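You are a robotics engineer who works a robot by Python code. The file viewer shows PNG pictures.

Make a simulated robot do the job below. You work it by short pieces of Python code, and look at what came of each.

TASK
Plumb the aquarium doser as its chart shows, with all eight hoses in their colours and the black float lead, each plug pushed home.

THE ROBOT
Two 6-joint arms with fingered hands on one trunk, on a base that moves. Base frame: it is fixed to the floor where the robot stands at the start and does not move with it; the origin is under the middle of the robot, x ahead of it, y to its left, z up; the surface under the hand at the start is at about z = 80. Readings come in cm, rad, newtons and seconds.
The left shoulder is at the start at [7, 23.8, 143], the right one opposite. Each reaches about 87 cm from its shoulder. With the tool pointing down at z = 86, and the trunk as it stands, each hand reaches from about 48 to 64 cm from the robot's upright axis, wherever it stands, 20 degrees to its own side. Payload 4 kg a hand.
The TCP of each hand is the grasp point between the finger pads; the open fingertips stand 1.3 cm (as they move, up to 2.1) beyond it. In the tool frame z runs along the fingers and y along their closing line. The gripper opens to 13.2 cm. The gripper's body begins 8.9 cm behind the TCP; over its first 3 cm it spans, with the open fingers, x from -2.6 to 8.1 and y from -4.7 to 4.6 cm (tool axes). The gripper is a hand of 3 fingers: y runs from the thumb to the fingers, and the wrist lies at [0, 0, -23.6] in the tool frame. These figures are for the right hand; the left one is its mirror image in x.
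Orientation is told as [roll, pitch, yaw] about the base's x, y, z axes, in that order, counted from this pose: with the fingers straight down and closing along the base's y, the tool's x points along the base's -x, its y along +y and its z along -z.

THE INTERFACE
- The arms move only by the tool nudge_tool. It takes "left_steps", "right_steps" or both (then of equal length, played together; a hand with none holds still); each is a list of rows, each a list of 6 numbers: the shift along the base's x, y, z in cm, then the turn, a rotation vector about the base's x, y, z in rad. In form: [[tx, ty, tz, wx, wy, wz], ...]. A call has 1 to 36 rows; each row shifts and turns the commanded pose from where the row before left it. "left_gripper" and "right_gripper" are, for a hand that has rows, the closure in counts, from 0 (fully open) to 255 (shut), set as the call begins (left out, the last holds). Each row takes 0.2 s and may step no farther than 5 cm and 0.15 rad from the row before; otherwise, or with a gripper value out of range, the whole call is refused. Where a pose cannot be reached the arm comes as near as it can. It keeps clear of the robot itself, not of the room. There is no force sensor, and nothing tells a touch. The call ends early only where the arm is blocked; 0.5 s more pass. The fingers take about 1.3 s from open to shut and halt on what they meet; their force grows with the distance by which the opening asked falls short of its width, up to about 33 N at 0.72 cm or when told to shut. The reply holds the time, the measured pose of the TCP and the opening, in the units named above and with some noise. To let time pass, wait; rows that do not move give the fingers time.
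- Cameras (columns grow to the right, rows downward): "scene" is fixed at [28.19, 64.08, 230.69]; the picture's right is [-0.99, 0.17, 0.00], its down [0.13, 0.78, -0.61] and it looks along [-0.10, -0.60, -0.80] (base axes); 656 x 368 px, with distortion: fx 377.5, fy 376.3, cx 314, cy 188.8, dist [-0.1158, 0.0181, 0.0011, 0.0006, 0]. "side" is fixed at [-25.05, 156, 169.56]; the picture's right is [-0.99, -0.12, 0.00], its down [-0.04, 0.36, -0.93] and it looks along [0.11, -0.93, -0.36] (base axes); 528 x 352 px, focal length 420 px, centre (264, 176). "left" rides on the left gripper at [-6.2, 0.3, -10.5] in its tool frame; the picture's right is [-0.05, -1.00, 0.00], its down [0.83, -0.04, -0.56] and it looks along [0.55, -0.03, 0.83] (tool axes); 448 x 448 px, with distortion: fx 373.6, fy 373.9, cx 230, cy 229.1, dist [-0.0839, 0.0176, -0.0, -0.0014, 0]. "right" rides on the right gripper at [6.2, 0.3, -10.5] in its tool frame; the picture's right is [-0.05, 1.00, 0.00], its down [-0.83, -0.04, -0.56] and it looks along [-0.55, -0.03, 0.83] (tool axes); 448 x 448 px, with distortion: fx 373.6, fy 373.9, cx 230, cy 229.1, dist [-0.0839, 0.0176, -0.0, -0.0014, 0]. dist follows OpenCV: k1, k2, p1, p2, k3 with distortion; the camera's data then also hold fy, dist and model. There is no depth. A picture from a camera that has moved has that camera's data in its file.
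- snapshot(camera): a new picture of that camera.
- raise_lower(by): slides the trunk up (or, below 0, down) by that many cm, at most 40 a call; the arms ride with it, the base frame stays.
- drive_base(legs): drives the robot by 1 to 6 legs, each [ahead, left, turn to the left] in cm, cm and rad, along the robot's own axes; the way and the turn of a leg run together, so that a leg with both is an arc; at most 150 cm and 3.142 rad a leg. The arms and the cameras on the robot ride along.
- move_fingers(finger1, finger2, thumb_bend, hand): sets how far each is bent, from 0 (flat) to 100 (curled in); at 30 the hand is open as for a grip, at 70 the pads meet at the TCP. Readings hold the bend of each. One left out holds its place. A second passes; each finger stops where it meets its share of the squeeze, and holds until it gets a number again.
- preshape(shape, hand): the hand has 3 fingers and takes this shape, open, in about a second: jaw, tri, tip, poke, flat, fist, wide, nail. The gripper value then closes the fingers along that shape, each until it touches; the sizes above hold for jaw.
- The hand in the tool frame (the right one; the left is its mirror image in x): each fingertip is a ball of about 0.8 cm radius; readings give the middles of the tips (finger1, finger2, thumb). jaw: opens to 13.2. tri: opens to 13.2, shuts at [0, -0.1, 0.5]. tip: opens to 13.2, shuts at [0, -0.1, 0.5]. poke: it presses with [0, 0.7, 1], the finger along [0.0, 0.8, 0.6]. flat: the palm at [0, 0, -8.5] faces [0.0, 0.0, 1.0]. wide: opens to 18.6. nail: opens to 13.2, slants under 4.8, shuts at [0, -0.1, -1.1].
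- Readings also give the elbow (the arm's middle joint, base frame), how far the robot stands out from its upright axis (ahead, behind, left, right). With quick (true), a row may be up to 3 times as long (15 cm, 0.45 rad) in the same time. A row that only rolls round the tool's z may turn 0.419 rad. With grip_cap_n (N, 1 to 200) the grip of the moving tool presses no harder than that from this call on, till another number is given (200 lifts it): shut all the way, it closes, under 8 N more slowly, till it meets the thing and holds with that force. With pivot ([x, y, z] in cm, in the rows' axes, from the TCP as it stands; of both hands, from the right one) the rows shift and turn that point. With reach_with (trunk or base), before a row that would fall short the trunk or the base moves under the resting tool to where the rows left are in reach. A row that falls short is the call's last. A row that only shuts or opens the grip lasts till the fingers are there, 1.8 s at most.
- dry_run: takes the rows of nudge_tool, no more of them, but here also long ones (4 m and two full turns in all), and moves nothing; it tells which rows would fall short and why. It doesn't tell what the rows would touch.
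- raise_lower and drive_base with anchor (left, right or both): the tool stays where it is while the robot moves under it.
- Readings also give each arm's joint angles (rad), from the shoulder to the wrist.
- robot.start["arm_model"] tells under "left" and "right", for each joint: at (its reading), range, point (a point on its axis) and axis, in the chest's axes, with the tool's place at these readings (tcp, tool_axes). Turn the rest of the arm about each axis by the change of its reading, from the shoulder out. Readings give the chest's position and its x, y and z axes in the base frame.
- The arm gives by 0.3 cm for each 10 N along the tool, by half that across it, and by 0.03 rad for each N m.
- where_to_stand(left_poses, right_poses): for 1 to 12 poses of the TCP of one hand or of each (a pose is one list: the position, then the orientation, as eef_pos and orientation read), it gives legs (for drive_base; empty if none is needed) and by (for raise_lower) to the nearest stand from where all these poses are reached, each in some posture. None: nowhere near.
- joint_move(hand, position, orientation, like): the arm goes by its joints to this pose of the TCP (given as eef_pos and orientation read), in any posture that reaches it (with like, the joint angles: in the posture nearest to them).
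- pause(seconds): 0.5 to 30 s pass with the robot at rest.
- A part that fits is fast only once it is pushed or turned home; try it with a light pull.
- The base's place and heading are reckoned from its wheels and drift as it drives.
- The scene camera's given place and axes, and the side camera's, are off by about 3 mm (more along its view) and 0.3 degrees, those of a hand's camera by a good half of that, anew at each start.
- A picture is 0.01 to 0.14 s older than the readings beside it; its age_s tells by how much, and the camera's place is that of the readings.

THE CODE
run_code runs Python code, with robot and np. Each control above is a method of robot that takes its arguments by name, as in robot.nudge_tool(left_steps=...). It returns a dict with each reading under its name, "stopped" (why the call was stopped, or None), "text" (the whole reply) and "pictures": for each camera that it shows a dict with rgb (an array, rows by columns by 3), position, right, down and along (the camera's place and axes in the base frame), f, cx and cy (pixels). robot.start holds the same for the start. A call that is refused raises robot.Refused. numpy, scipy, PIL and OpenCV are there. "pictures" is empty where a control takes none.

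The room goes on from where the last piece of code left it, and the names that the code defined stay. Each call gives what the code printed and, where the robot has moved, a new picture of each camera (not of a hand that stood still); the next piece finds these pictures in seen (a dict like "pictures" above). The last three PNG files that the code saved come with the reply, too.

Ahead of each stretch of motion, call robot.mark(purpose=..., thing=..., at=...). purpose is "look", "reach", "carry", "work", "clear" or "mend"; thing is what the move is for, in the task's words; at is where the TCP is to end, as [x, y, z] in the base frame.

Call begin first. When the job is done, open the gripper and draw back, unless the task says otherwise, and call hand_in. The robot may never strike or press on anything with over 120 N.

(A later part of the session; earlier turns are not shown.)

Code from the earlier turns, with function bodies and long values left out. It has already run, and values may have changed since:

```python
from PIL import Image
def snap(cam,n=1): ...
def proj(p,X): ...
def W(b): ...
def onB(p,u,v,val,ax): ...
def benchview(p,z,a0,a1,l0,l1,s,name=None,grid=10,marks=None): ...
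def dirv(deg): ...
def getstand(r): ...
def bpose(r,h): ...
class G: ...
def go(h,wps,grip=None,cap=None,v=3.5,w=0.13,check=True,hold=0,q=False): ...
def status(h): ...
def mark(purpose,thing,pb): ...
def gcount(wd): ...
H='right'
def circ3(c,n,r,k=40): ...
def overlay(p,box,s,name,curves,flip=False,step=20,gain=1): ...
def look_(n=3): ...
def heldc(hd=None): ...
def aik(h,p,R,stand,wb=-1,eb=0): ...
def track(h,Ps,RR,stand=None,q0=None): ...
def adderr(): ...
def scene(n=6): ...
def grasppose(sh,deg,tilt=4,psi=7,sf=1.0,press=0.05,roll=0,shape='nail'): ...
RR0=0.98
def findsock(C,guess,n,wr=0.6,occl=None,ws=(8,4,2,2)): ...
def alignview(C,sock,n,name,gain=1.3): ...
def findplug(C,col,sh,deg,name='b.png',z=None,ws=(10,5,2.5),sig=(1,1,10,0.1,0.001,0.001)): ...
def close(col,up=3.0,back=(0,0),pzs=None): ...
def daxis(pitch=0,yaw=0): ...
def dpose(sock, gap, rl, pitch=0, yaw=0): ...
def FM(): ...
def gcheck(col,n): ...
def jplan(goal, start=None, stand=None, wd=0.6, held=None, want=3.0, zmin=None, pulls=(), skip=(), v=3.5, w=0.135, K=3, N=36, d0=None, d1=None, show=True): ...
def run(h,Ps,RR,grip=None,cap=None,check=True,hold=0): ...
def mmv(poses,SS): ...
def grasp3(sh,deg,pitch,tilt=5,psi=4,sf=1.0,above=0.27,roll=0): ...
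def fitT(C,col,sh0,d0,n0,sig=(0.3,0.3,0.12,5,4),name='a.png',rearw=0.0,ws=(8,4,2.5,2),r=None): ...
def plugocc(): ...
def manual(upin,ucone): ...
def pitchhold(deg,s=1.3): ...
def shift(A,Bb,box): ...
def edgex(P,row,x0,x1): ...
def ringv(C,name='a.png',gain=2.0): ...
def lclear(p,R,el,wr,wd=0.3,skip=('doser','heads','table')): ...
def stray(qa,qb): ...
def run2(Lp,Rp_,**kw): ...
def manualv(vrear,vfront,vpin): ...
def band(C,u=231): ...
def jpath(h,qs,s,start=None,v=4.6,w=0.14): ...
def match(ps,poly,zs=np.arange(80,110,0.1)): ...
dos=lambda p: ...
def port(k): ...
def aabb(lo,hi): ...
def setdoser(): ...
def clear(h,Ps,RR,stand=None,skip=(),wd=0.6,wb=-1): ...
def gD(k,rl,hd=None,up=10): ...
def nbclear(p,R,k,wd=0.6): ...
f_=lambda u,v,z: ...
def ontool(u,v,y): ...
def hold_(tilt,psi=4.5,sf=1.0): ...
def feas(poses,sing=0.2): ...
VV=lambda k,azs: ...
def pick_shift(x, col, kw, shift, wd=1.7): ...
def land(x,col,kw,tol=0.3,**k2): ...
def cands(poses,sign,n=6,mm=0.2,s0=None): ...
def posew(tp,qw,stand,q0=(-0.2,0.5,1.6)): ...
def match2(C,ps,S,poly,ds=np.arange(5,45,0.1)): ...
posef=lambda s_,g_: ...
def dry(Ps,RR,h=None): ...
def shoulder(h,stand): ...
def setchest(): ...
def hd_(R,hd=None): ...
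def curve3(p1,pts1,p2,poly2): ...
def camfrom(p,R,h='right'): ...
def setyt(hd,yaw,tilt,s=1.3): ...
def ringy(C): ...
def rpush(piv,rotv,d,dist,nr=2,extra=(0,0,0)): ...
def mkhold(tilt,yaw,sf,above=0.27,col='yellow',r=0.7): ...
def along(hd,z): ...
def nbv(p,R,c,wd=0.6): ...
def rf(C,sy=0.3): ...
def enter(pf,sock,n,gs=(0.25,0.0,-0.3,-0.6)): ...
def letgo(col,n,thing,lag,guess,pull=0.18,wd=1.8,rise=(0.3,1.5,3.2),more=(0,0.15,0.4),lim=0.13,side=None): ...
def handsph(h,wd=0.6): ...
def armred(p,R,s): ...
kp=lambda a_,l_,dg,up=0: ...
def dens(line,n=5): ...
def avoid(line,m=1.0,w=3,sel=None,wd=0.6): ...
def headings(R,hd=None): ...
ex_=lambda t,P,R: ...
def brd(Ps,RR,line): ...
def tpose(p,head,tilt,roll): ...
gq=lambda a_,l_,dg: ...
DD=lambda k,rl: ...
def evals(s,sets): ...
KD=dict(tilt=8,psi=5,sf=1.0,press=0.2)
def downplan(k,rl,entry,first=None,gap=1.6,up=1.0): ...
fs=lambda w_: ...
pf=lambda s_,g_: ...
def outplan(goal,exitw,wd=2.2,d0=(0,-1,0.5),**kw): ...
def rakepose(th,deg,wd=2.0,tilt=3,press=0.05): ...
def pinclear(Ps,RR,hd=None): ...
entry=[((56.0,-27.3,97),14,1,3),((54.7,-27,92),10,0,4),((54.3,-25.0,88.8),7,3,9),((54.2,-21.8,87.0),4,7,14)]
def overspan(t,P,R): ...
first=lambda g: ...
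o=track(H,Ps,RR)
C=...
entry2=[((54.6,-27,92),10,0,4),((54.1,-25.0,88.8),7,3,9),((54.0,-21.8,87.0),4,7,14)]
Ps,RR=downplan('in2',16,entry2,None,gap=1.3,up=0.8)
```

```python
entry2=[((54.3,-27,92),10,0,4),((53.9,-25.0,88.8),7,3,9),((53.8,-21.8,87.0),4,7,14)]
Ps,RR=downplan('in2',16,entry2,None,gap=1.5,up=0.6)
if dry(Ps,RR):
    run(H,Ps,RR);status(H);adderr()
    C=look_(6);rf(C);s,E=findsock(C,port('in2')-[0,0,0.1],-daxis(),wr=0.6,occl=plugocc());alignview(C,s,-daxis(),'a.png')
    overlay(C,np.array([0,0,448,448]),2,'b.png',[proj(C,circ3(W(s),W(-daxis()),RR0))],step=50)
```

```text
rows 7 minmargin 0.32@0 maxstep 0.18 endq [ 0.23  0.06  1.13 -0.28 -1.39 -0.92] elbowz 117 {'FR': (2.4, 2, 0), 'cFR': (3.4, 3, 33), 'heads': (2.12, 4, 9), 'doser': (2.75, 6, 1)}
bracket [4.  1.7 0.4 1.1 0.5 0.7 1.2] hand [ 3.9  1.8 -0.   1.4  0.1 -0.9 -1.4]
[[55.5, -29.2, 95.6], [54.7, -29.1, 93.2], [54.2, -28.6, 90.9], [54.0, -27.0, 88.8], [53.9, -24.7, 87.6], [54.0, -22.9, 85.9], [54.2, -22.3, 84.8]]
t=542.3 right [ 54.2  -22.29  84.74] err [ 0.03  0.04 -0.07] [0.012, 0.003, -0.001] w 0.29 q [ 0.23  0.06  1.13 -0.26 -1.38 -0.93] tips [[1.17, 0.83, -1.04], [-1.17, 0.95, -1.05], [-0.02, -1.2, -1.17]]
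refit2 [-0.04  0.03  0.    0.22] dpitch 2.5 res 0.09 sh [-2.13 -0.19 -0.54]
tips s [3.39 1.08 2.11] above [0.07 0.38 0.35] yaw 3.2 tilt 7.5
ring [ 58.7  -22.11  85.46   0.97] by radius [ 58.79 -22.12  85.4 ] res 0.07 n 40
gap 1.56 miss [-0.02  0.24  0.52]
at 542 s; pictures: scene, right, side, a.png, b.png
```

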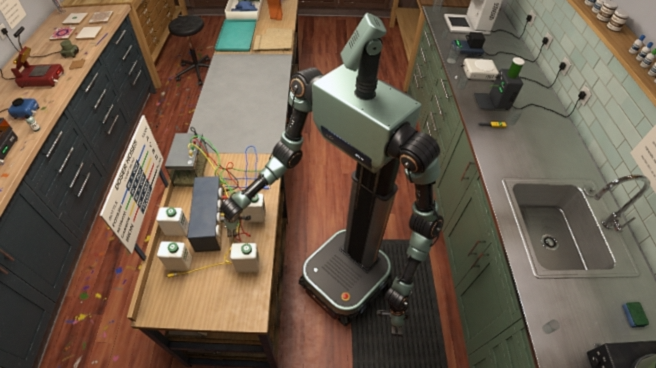

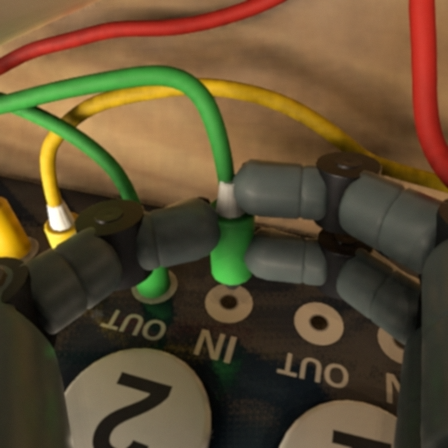

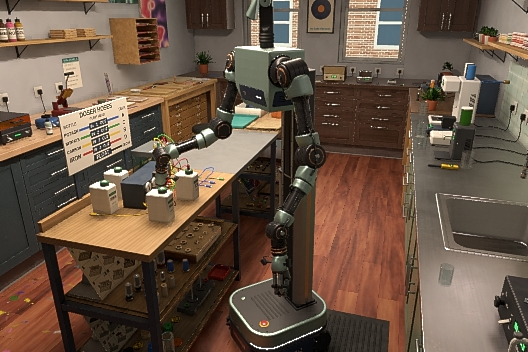

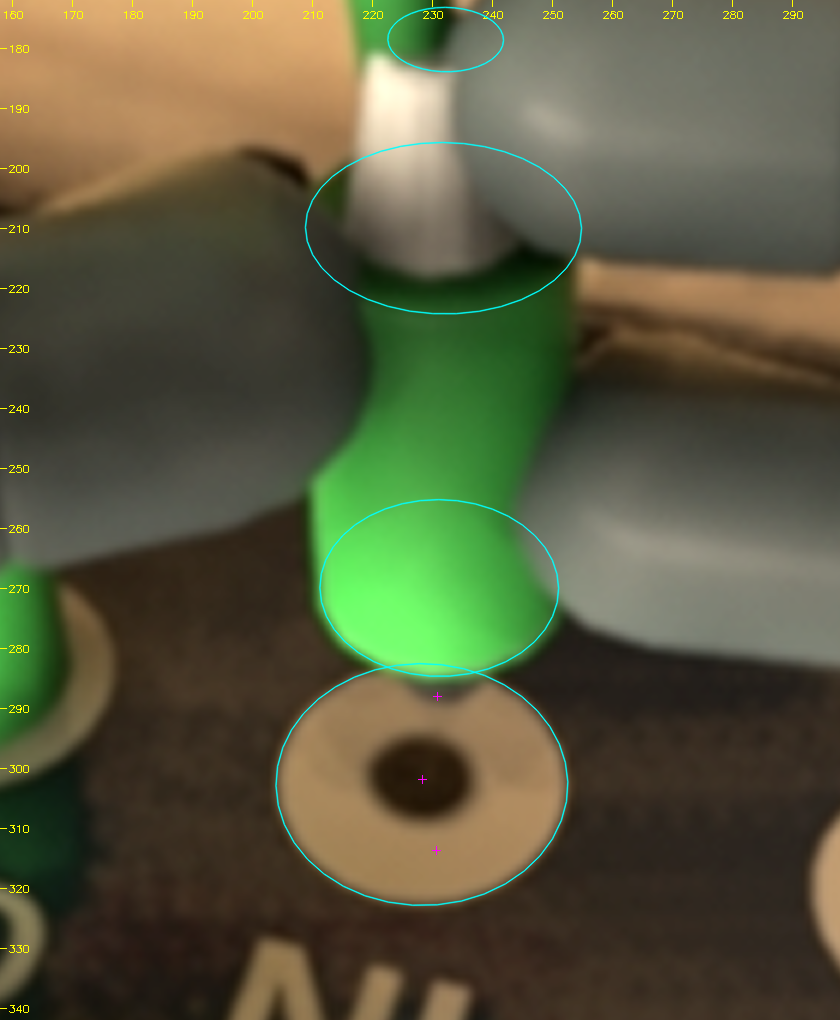

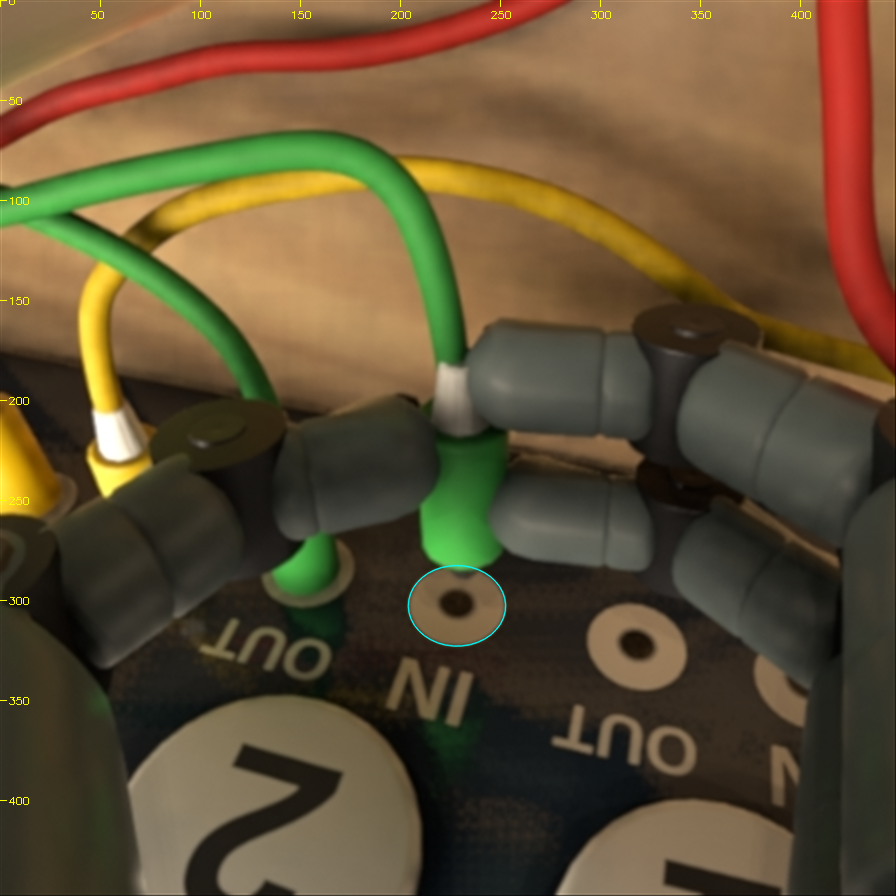

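```python
manual(232,227.5);rf(C);sock=s.copy();print(sock)
RL=17;pf=lambda s_,g_:dpose(s_,g_,RL);nD=-daxis()
a=pf(sock,0.5);go(H,[a],v=0.8,w=0.05);adderr()
C=look_(6);rf(C);s,E=findsock(C,sock,nD,wr=0.8,occl=plugocc());alignview(C,s,nD,'a.png');print(s)
```

```text
manual [0.01 0.04]
tips s [3.35 1.04 2.15] above [0.07 0.38 0.35] yaw 1.1 tilt 7.5
refit2 [-0.02  0.02  0.   -0.  ] dpitch -0.6 res -0.02 sh [-2.12 -0.16 -0.52]
tips s [3.35 1.04 2.15] above [0.05 0.39 0.35] yaw 1.1 tilt 8.1
[ 58.75 -22.12  85.43]
t=544.0 right [ 55.28 -22.42  84.55] err [ 0.06 -0.01  0.09] [0.016, 0.004, 0.002] w 0.26 q [ 0.29  0.08  1.04 -0.24 -1.38 -0.9 ] tips [[1.17, 0.83, -1.04], [-1.17, 0.95, -1.05], [-0.02, -1.2, -1.17]]
refit2 [-0.04  0.01  0.   -0.45] dpitch 0.3 res 0.03 sh [-2.09 -0.15 -0.53]
tips s [3.33 1.02 2.11] above [0.06 0.39 0.35] yaw 1.5 tilt 7.8
ring [ 58.75 -22.08  85.32   0.97] by radius [ 58.84 -22.09  85.25] res 0.09 n 35
gap 0.58 miss [ 0.   -0.    0.19]
[ 58.82 -22.09  85.26]
at 544 s; pictures: scene, right, side, a.png
```

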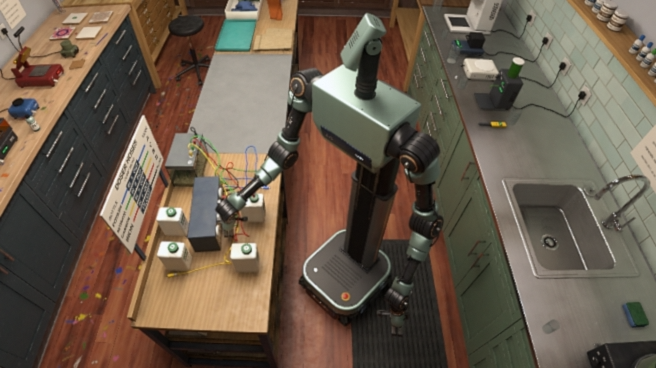

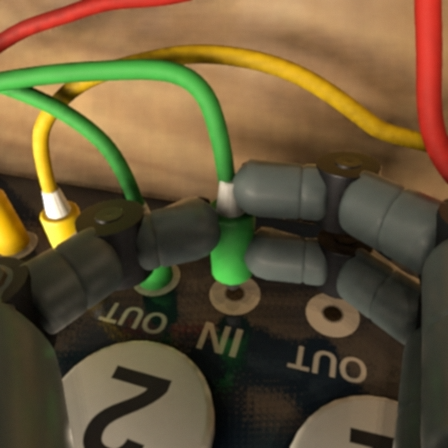

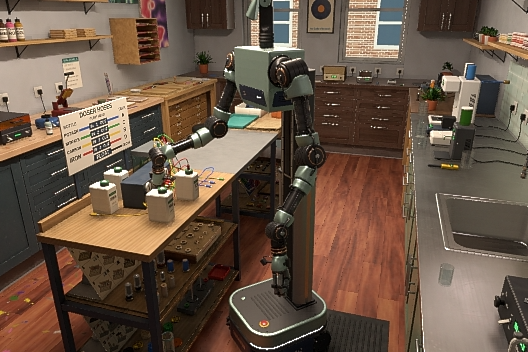

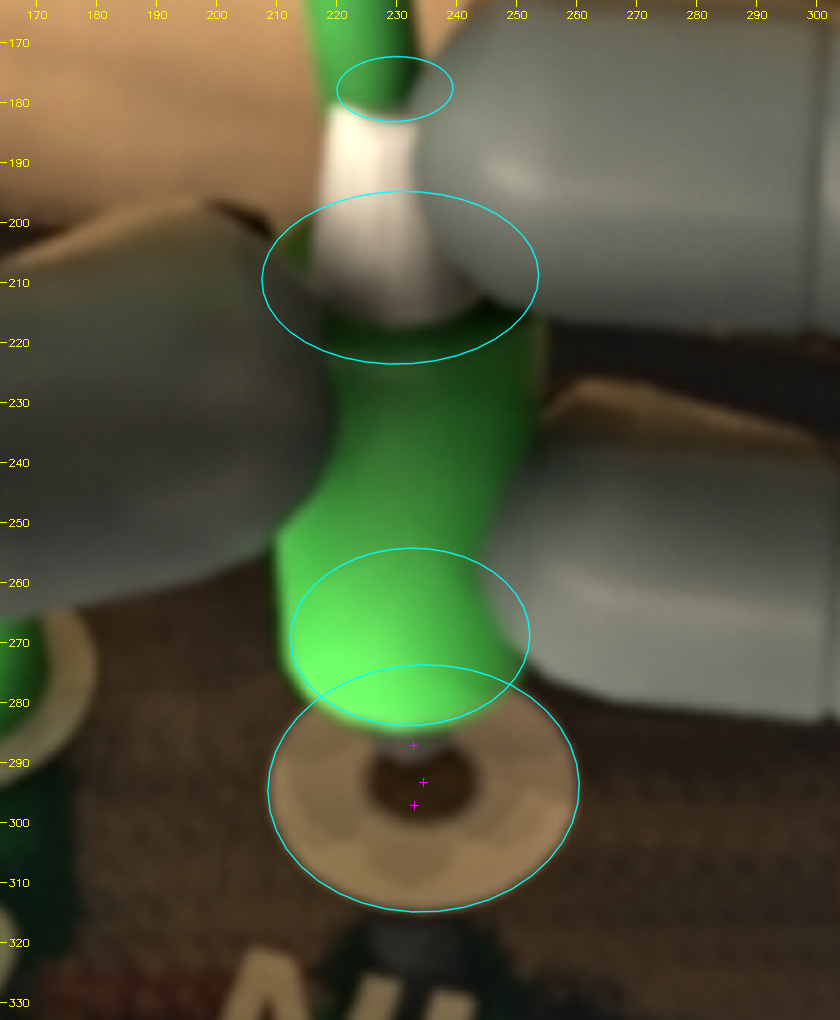

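```python
manual(232.3,228);sock=s.copy();sock[2]+=0.02
e0=[edgex(scene(8),215,186,200),edgex(scene(8),232,183,197)];print(e0)
mark('work','green hose plug into IN 2',pf(sock,-1)[0])
C,s,gap,miss=enter(pf,sock,nD);print(gap,miss)
```

```text
manual [-0.02  0.01]
tips s [3.32 1.01 2.12] above [0.06 0.39 0.35] yaw 1.1 tilt 7.8
[189.45, 187.52]
t=545.3 right [ 56.17 -22.44  84.42] err [-0.23 -0.12  0.11] [0.013, 0.004, 0.002] w 0.26 q [ 0.33  0.09  0.97 -0.23 -1.36 -0.9 ] tips [[1.17, 0.83, -1.04], [-1.15, 1.12, -1.07], [-0.02, -1.2, -1.17]]
refit2 [-0.06  0.05  0.   -0.14] dpitch -1.5 res -0.39 sh [-2.04 -0.12 -0.5 ]
tips s [3.27 0.99 2.07] above [0.01 0.42 0.33] yaw 1.3 tilt 9.3
ring [ 58.82 -21.97  85.42   0.96] by radius [ 59.02 -22.01  85.26] res 0.18 n 28
gap -0.38 miss [ 0.   -0.04 -0.08]
slip [0.06 0.05 0.03] lag 0.16
-0.3838936637926852 [ 0.   -0.05 -0.09]
at 545 s; pictures: scene, right, side, b.png
```

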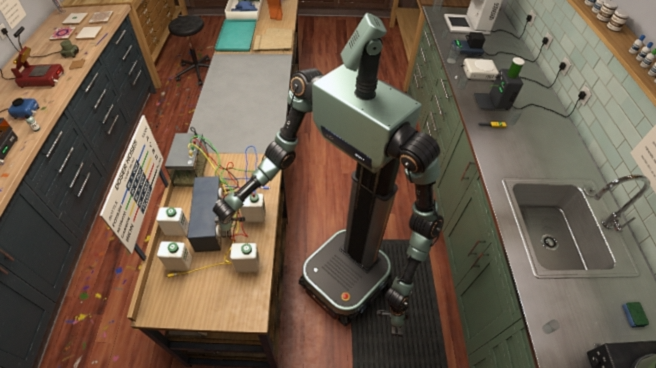

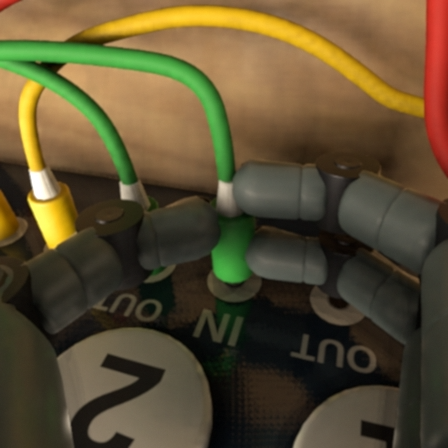

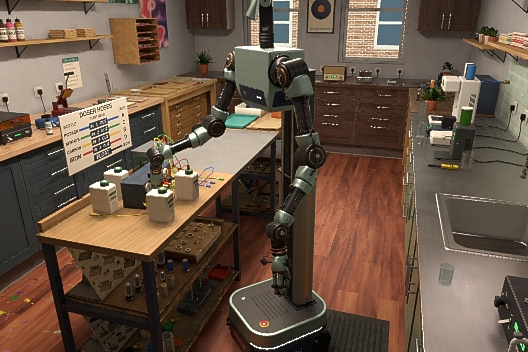

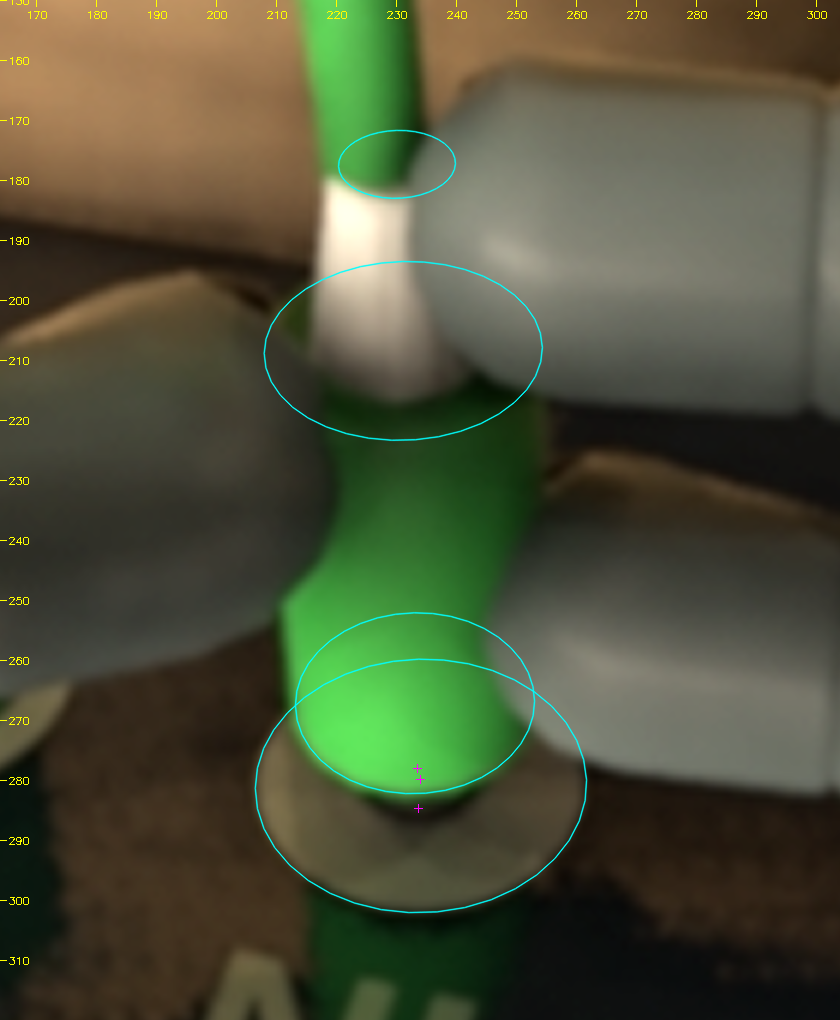

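```python
p,R=G.cmd[H];dw=R@G.hold['d'];rot=np.cross(dw,daxis());print(np.degrees(rot))
rpush(s,rot*0.7,daxis(),0.92,nr=3)
C,xr,y=gcheck('green',nD);print('lag',(xr[:3]-sock)@daxis(),[edgex(scene(8),215,186,200),edgex(scene(8),232,183,197)])
```

```text
[ 0.09 -1.39  0.57]
t=546.4 right [ 56.92 -22.32  84.39] err [-0.41 -0.06  0.12] [0.009, 0.005, 0.002] w 0.26 q [ 0.35  0.09  0.94 -0.25 -1.34 -0.9 ] tips [[1.17, 0.83, -1.04], [-1.15, 1.12, -1.07], [-0.02, -1.2, -1.17]]
refit2 [-0.04 -0.03  0.   -1.23] dpitch -0.2 res 0.01 sh [-2.   -0.15 -0.5 ]
tips s [3.25 0.98 2.01] above [0.   0.42 0.33] yaw 2.5 tilt 9.5
ring [ 59.33 -22.05  85.16   1.  ] gap 0.013 lat 0.024 r 0.689 yaw 1.0 rms 0.31
lag 0.511385853989485 [189.45, 187.56]
at 546 s; pictures: scene, right, side, a.png
```

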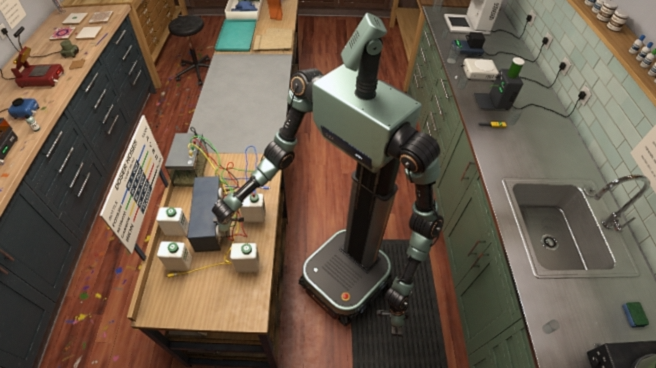

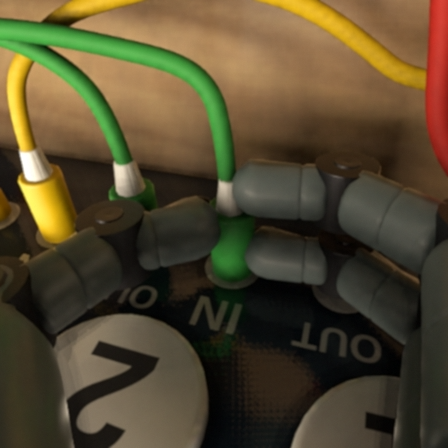

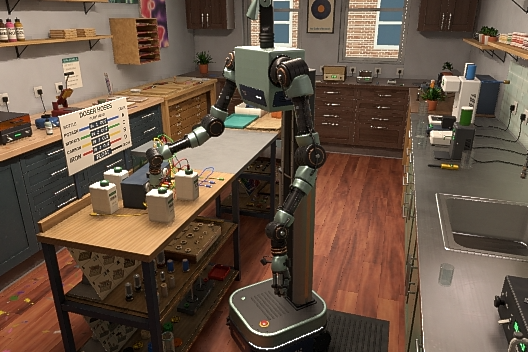

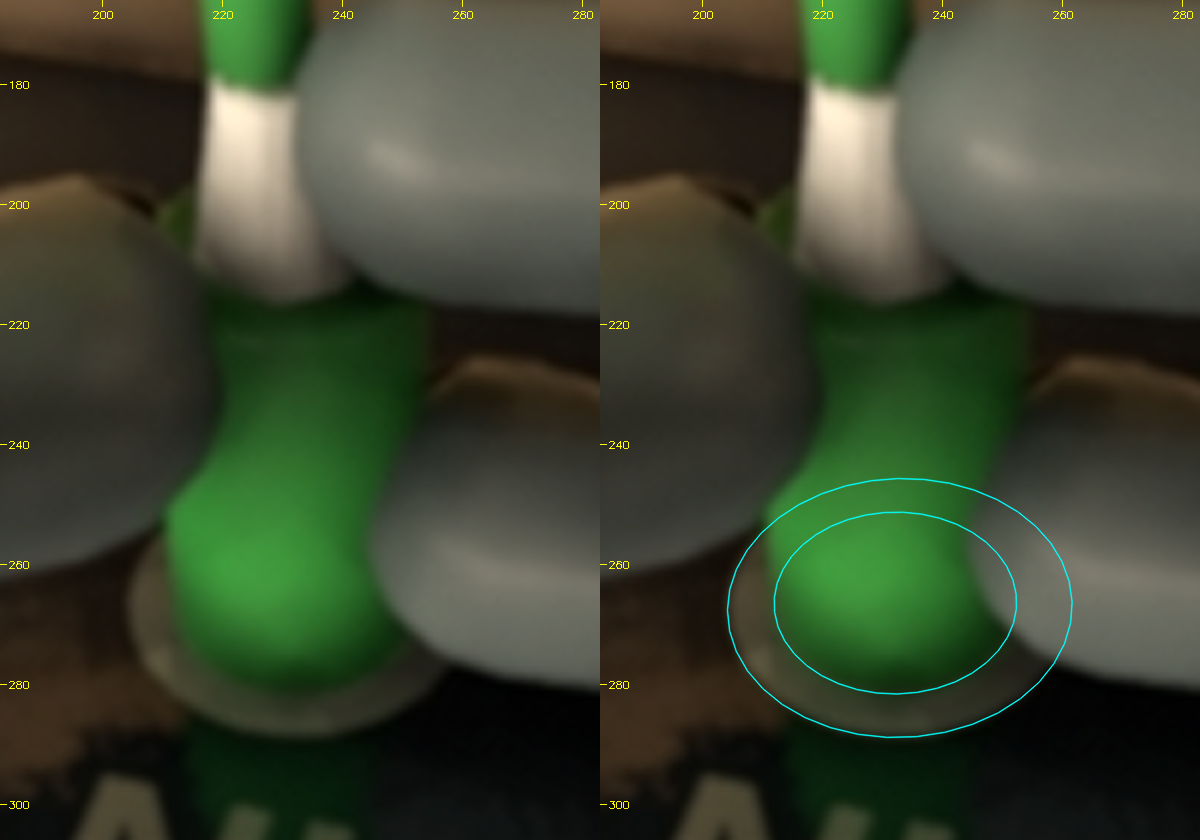

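```python
C=letgo('green',nD,'green hose plug in IN 2',0.5,sock,rise=(0.3,1.3,2.6),more=(0.05,0.6,1.1))
if C is not None:
    for k in ['out1','in1']:
        try:
            s_,E=findsock(C,port(k),nD,wr=0.8,occl=FM());print(k,s_,port(k))
        except Exception as e: print(k,e)
```

```text
t=547.1 right [ 57.12 -22.47  84.43] err [ 0.46 -0.16  0.16] [0.011, -0.001, 0.004] w 0.19 q [ 0.33  0.09  0.97 -0.25 -1.35 -0.9 ] tips [[1.17, 0.83, -1.04], [-1.19, 1.19, -0.88], [-0.07, -1.1, -1.08]]
refit2 [-0.01  0.02  0.    0.29] dpitch -1.7 res -0.09 sh [-1.98 -0.13 -0.46]
tips s [3.24 0.91 1.96] above [-0.05  0.25  0.24] yaw 2.2 tilt 11.2
ring [ 58.65 -22.09  85.12   1.  ] gap -0.005 lat 0.032 r 0.689 yaw 0.9 rms 0.33
t=548.2 right [ 55.18 -21.74  86.98] err [-0.03 -0.08  0.25] [0.012, 0.001, 0.003] w 1.95 q [ 0.27  0.06  1.15 -0.27 -1.46 -0.91] tips [[1.23, 1.89, -1.01], [-1.22, 1.72, -1.14], [-0.04, -1.91, -1.18]]
ring [ 58.82 -22.12  85.15   0.97] gap 0.038 lat 0.039 r 0.720 yaw -2.2 rms 0.31
ring [ 58.31 -18.35  85.25   0.98] by radius [ 58.31 -18.35  85.25] res nan n 0
out1 [ 58.31 -18.35  85.25] [ 58.31 -18.35  85.25]
ring [ 57.96 -15.48  86.16   1.51] by radius [ 54.25 -16.87  89.55] res 0.59 n 19
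in1 [ 54.99 -16.59  88.88] [ 57.96 -15.12  85.25]
at 548 s; pictures: scene, right, side, a.png
```

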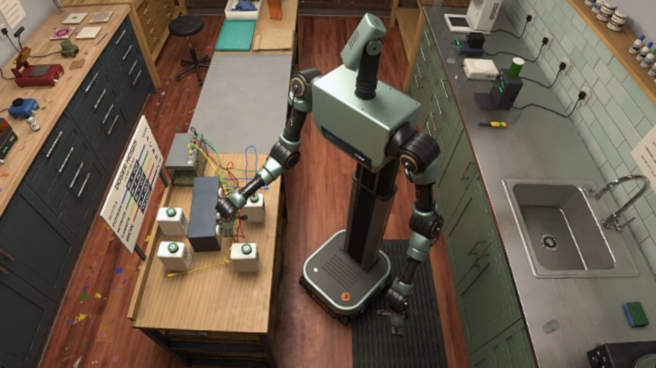

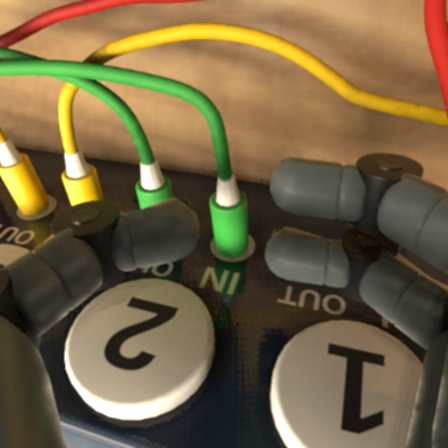

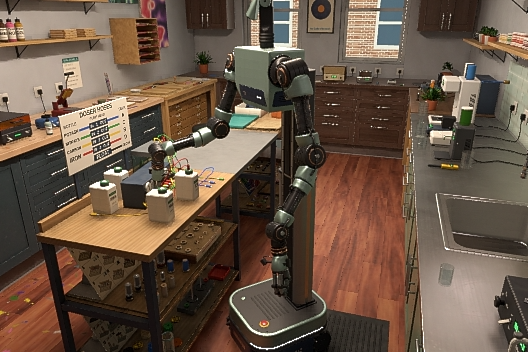

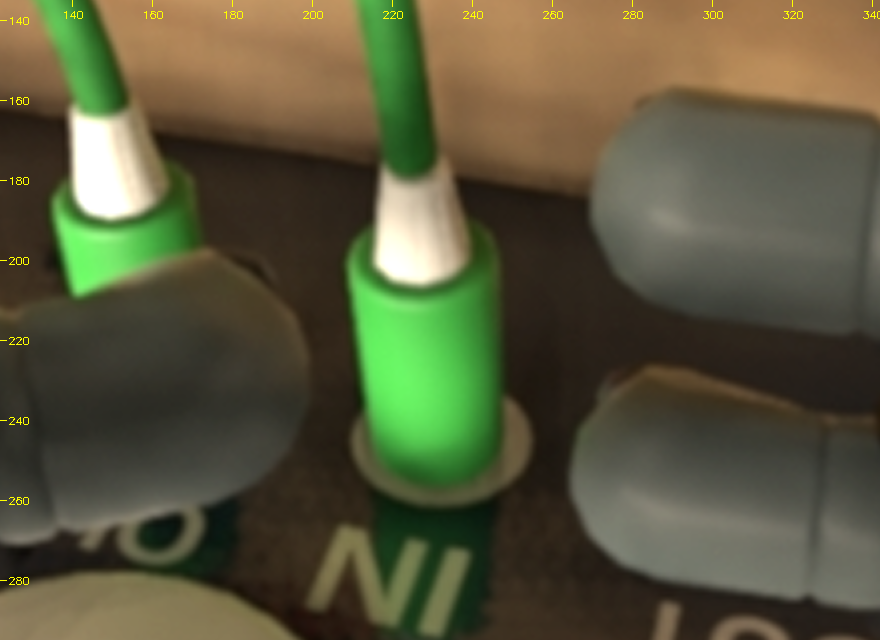

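```python
S=scene(10);benchview(S,80.4,32,80,-82,-30,16,'a.png',grid=5)
Sd=snap('side',8);overlay(Sd,np.array([150,140,240,210]),10,'b.png',[])
```

```text
at 548 s; pictures: a.png, b.png
```

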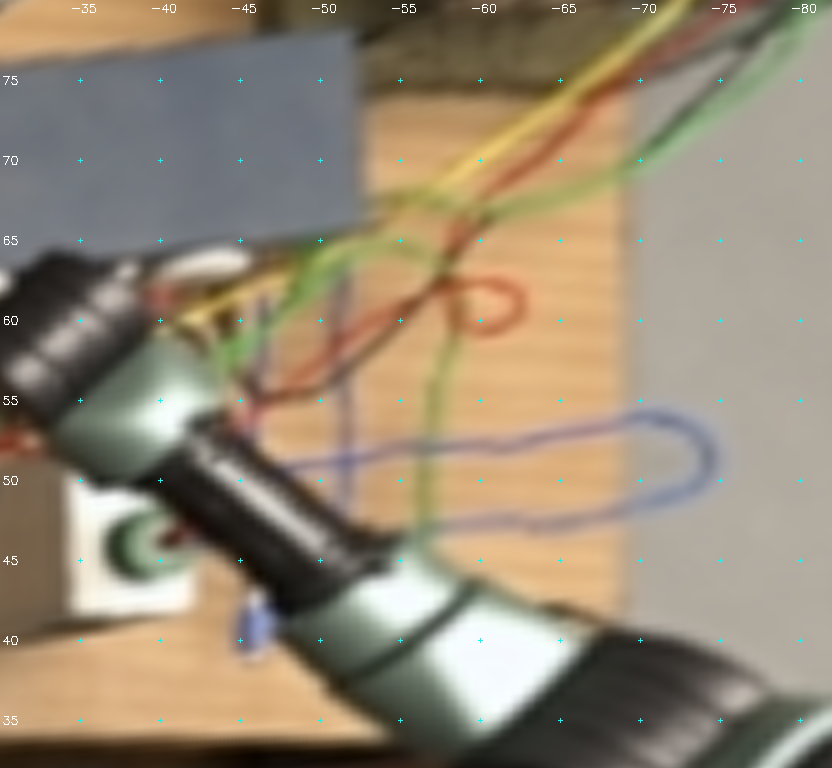

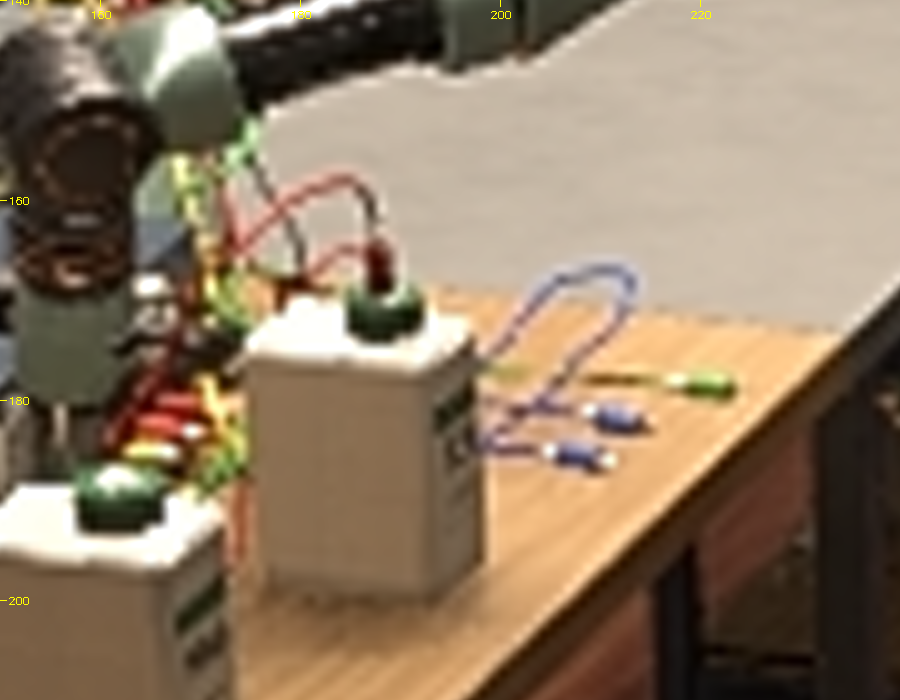

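```python
def overspan2(t,P,R):
    need=np.interp(P[:,1],[-53,-50,-44,-34,-29],[80,93,99,100,96.5])
    amin=np.interp(P[:,1],[-53,-47,-40,-30],[36,46,53,55])
    return np.r_[np.clip(need-P[:,2],0,None)*0.7,np.clip(amin-P[:,0],0,None)*0.7,np.clip(P[:,2]-103,0,None)*0.5,np.clip(P[:,0]-57.5,0,None)*1.0]
xb=np.array([38.3,-52.7,80.69]);KG=dict(KD,tilt=7.5)
gp=grasppose(xb,180,**KG);hov=(gp[0]+[0,0,4.0],gp[1]);print(hov[0],aik(H,hov[0],hov[1],getstand(G.r),-1)[:2])
exitw=[((54.4,-22.3,88.3),4,6,13),((54.3,-25.2,89.5),7,3,8),((54.7,-27,92.5),10,0,4),((56,-27.3,97),14,1,3)]
Ps,RR=outplan(hov,exitw,wd=2.0,d0=(0,-0.6,0.8),d1=(-0.4,0,-1),extra=overspan2,skip=('pI',))
print(np.round(RR[::3,:,2],2).tolist())
```

```text
[ 40.26 -52.61  83.67] (array([-0.72,  0.81,  1.61,  0.88, -0.98,  2.23]), np.float64(0.4354113254825549))
rows 29 minmargin 0.25@8 maxstep 0.25 endq [-0.72  0.81  1.61  0.88 -0.98  2.23] elbowz 117 {'FR': (2.9, 2, 0), 'heads': (1.13, 0, 5), 'doser': (2.06, 0, 5)}
bracket [-0.3  0.7  0.9  4.2  5.7  6.2  6.7  7.1  7.5  7.8  8.1  8.2] hand [0.5 1.1 1.  3.8 4.5 5.3 6.2 7.1 7.7 8.1 8.3 8.5 8.7 8.9 9.1 9.1]
[[55, -23, 88], [55, -29, 92], [56, -30, 98], [56, -31, 99], [56, -33, 100], [55, -36, 101], [53, -39, 100], [52, -42, 100], [49, -45, 98], [47, -47, 96], [45, -49, 93], [43, -51, 91], [42, -52, 88], [41, -53, 86], [40, -53, 84]]
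[[0.14, -0.24, -0.96], [0.03, -0.05, -1.0], [0.03, -0.07, -1.0], [0.03, -0.1, -0.99], [0.01, -0.14, -0.99], [-0.04, -0.18, -0.98], [-0.1, -0.19, -0.98], [-0.13, -0.17, -0.98], [-0.14, -0.1, -0.98], [-0.13, -0.02, -0.99]]
at 548 s; pictures: none, as the robot has not moved
```

```python
mark('reach','blue hose plug',gp[0])
if dry(Ps,RR):
    run(H,Ps,RR,grip=gcount(2.1));status(H);adderr()
    C=look_(4);overlay(C,np.array([0,0,448,448]),2,'a.png',[proj(C,W(xb))],step=50)
    S=scene(8);benchview(S,80.4,32,80,-82,-10,12,'b.png',grid=5);Sd=snap('side',6);overlay(Sd,np.array([130,120,240,220]),8,'c.png',[])
```

```text
t=554.7 right [ 40.27 -52.6   83.85] err [0.01 0.01 0.18] [-0.013, 0.002, 0.003] w 2.12 q [-0.7   0.81  1.62  0.86 -1.    2.23] tips [[1.22, 1.89, -1.08], [-1.19, 1.8, -1.09], [0.06, -1.93, -1.19]]
at 555 s; pictures: scene, right, side, a.png, b.png, c.png
```

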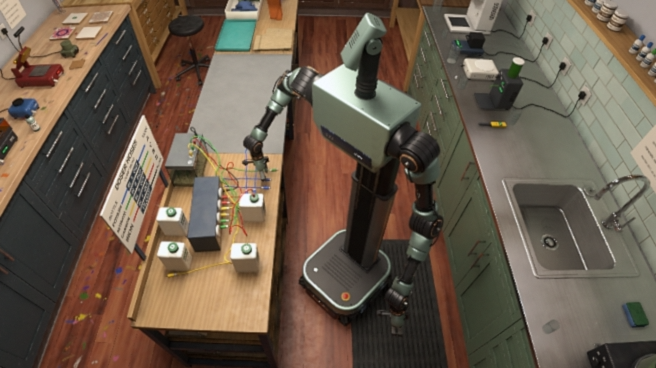

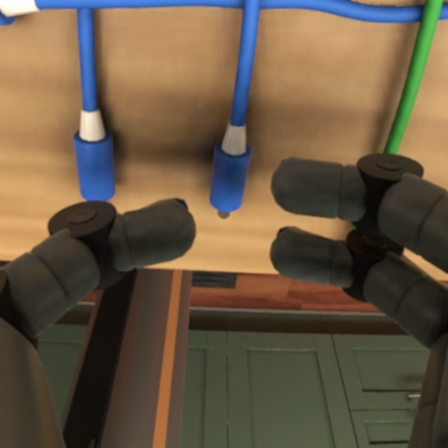

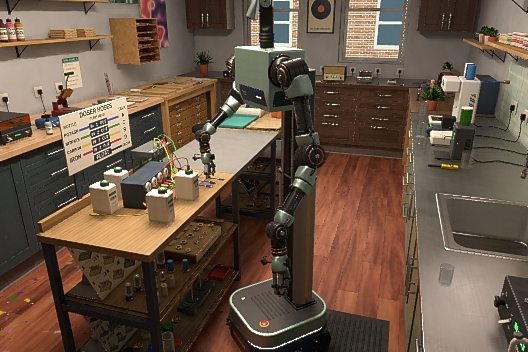

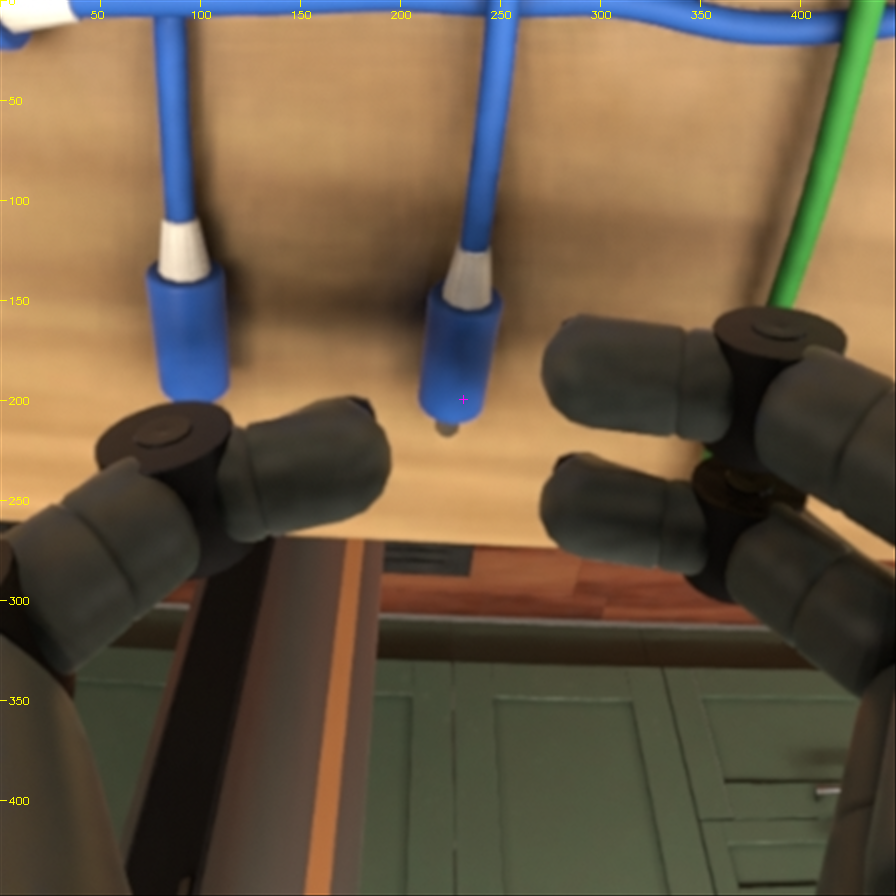

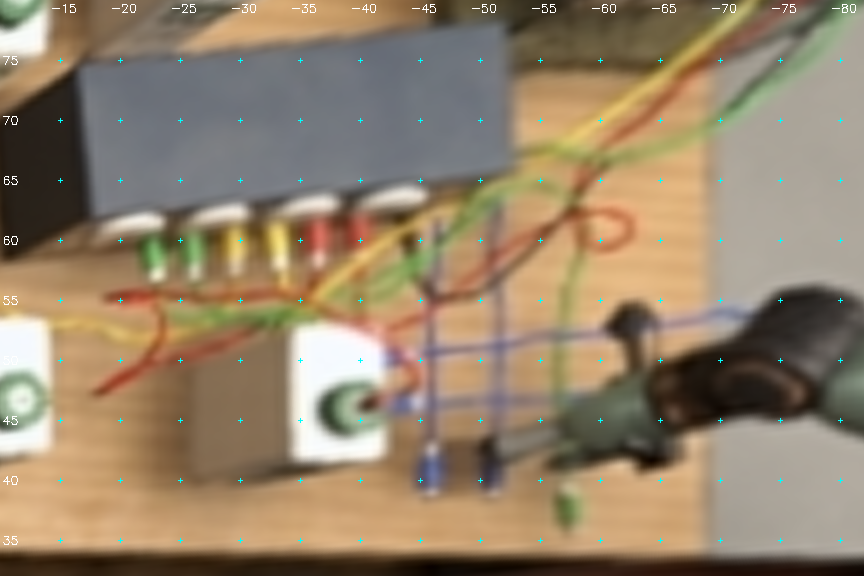

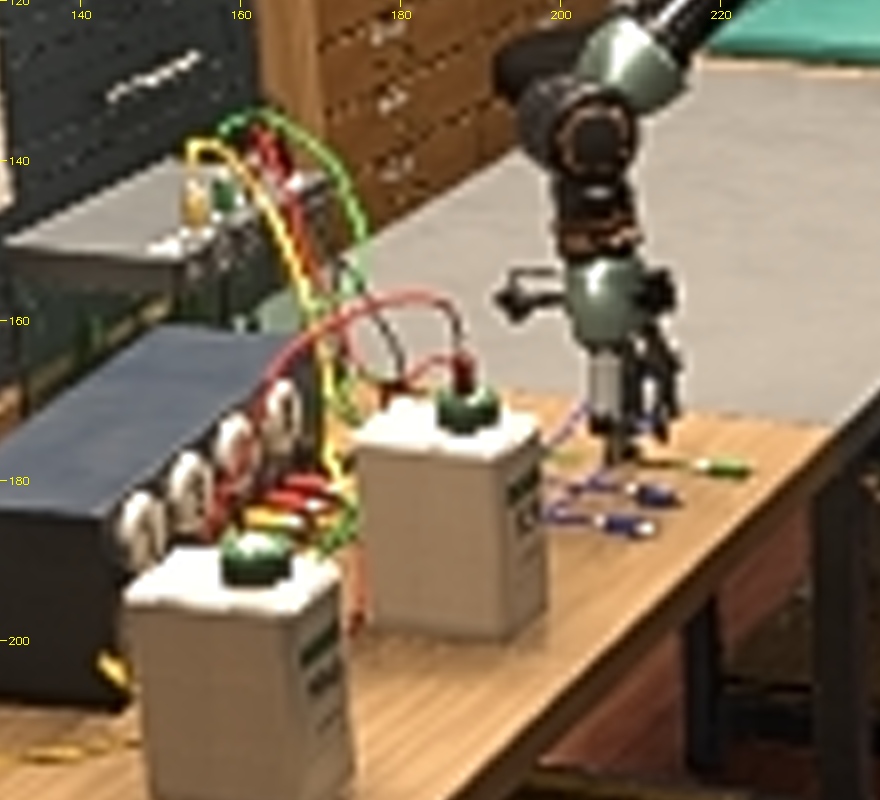

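```python
g=onB(C,225,200,80.69,2);x=findplug(C,'blue',g,177,name='b.png')
gl=onB(C,97,191,80.69,2);xl=findplug(C,'blue',gl,180,name='a.png')
print('green cord',onB(C,392,152,80.25,2),onB(C,428,20,80.6,2))
def knuck(gp,xn,wd):
    L=handsph(H,wd);Cc=gp[0]+G.off+[0,0,0.12]+L[:,:3]@gp[1].T;d=dirv(xn[2]);P=np.array([np.r_[xn[:2],80.69]-d*u for u in np.linspace(0,2.64,8)])
    D=np.linalg.norm(Cc[:,None]-P[None],axis=2).min(1)-L[:,3]-0.69;k=D.argmin();return round(D[k],2),L[k]
gp=grasppose([x[0],x[1],x[5]],x[2],**KG)
for wd in (2.1,1.8,1.6): print(wd,knuck(gp,xl,wd),knuck((gp[0]+[0,-0.2,0],gp[1]),xl,wd))
```

```text
plug [ 38.22 -52.44 175.58   0.69   2.64  80.69] rms 0.40 38
plug [ 38.57 -47.08 173.46   0.7    2.64  80.69] rms 0.46 38
green cord [ 40.61 -59.13  80.25] [ 45.58 -58.67  80.6 ]
2.1 (np.float64(-0.23), array([ 0.  , -4.3 , -1.8 ,  0.95])) (np.float64(-0.08), array([ 0.  , -4.3 , -1.8 ,  0.95]))
1.8 (np.float64(-0.12), array([ 0.  , -4.15, -1.8 ,  0.95])) (np.float64(0.03), array([ 0.  , -4.15, -1.8 ,  0.95]))
1.6 (np.float64(-0.05), array([ 0.  , -4.05, -1.8 ,  0.95])) (np.float64(0.11), array([ 0.  , -4.05, -1.8 ,  0.95]))
at 555 s; pictures: b.png, a.png
```

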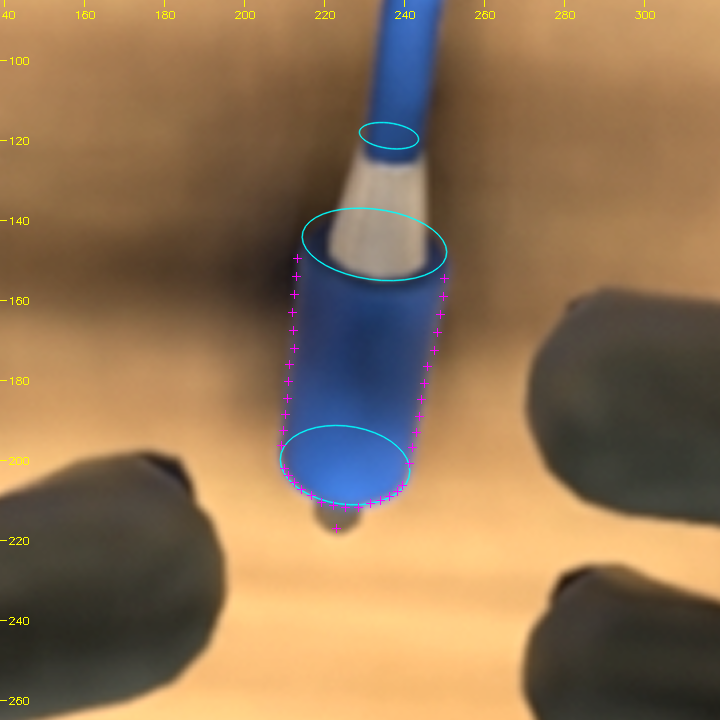

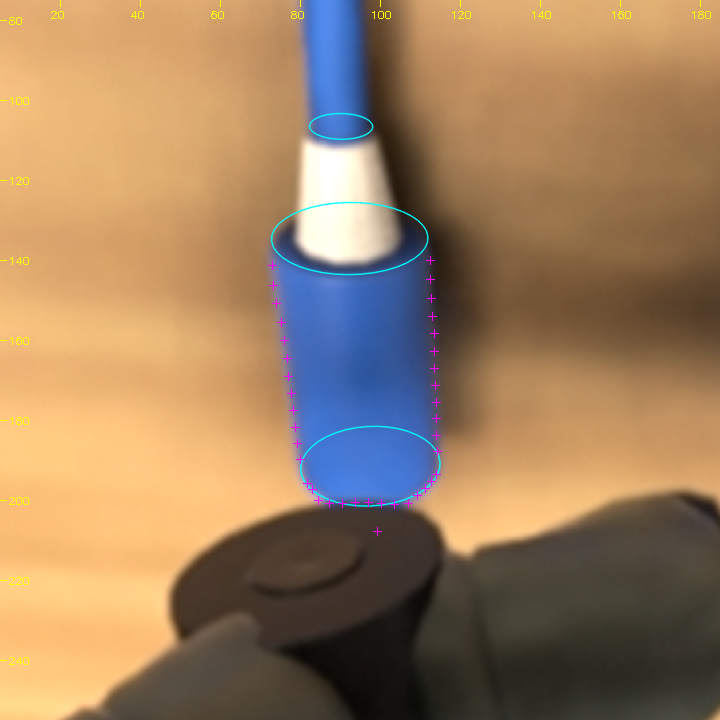

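```python
x[2]=174.8;xs=x.copy();xs[1]-=0.22
gp=grasppose([xs[0],xs[1],xs[5]],xs[2],**KG);G.gp=gp
go(H,[(gp[0]+[0,0,2.0],gp[1]),(gp[0]+[0,0,0.9],gp[1]),gp],grip=gcount(1.75),v=1.2)
G.Cd=look_();G.xd=findplug(G.Cd,'blue',x,x[2],name=None,z=x[5],ws=(6,3,2));G.imd=G.im
z=bpose(G.r,H)[0][2];zt=gp[0][2]+G.off[2];print('z',z,'target',zt)
if abs(z-zt)<0.3 and np.linalg.norm(G.xd[:2]-x[:2])<0.45: close('blue')
else: Image.fromarray(G.imd).save('a.png')
```

```text
t=556.1 right [ 40.12 -52.73  79.94] err [-0.06  0.01  0.28] [-0.009, 0.002, 0.004] w 1.74 q [-0.6   0.68  1.44  0.83 -0.98  2.17] tips [[1.2, 1.78, -1.09], [-1.12, 1.69, -1.0], [-0.03, -1.85, -1.25]]
plug [ 38.18 -52.37 173.52   0.7    2.64  80.69] rms 0.36 37
z 79.94 target 79.82132082733014
t=557.0 right [ 40.12 -52.75  79.95] err [-0.06 -0.01  0.29] [-0.009, 0.002, 0.004] w 0.81 q [-0.6   0.68  1.44  0.83 -0.98  2.17] tips [[1.12, 1.12, -1.1], [-1.18, 1.17, -1.02], [0.03, -1.44, -1.13]]
t=558.4 right [ 40.09 -52.74  83.04] err [-0.09 -0.    0.38] [-0.009, 0.002, 0.004] w 0.58 q [-0.69  0.79  1.58  0.87 -0.98  2.28] tips [[1.18, 0.96, -1.21], [-1.16, 1.13, -1.08], [0.05, -1.28, -1.28]]
pick z 79.88566041366508
hold [ 0.06  0.23 -0.    0.2  -0.04] rms 0.63 n 21 sh [-2.2  -0.21 -0.52] d [-0.99 -0.11  0.13]
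tips s [3.55 1.24 2.2 ] above [0.24 0.42 0.46] yaw 6.1 tilt 7.5
at 558 s; pictures: scene, right, side, a.png
```

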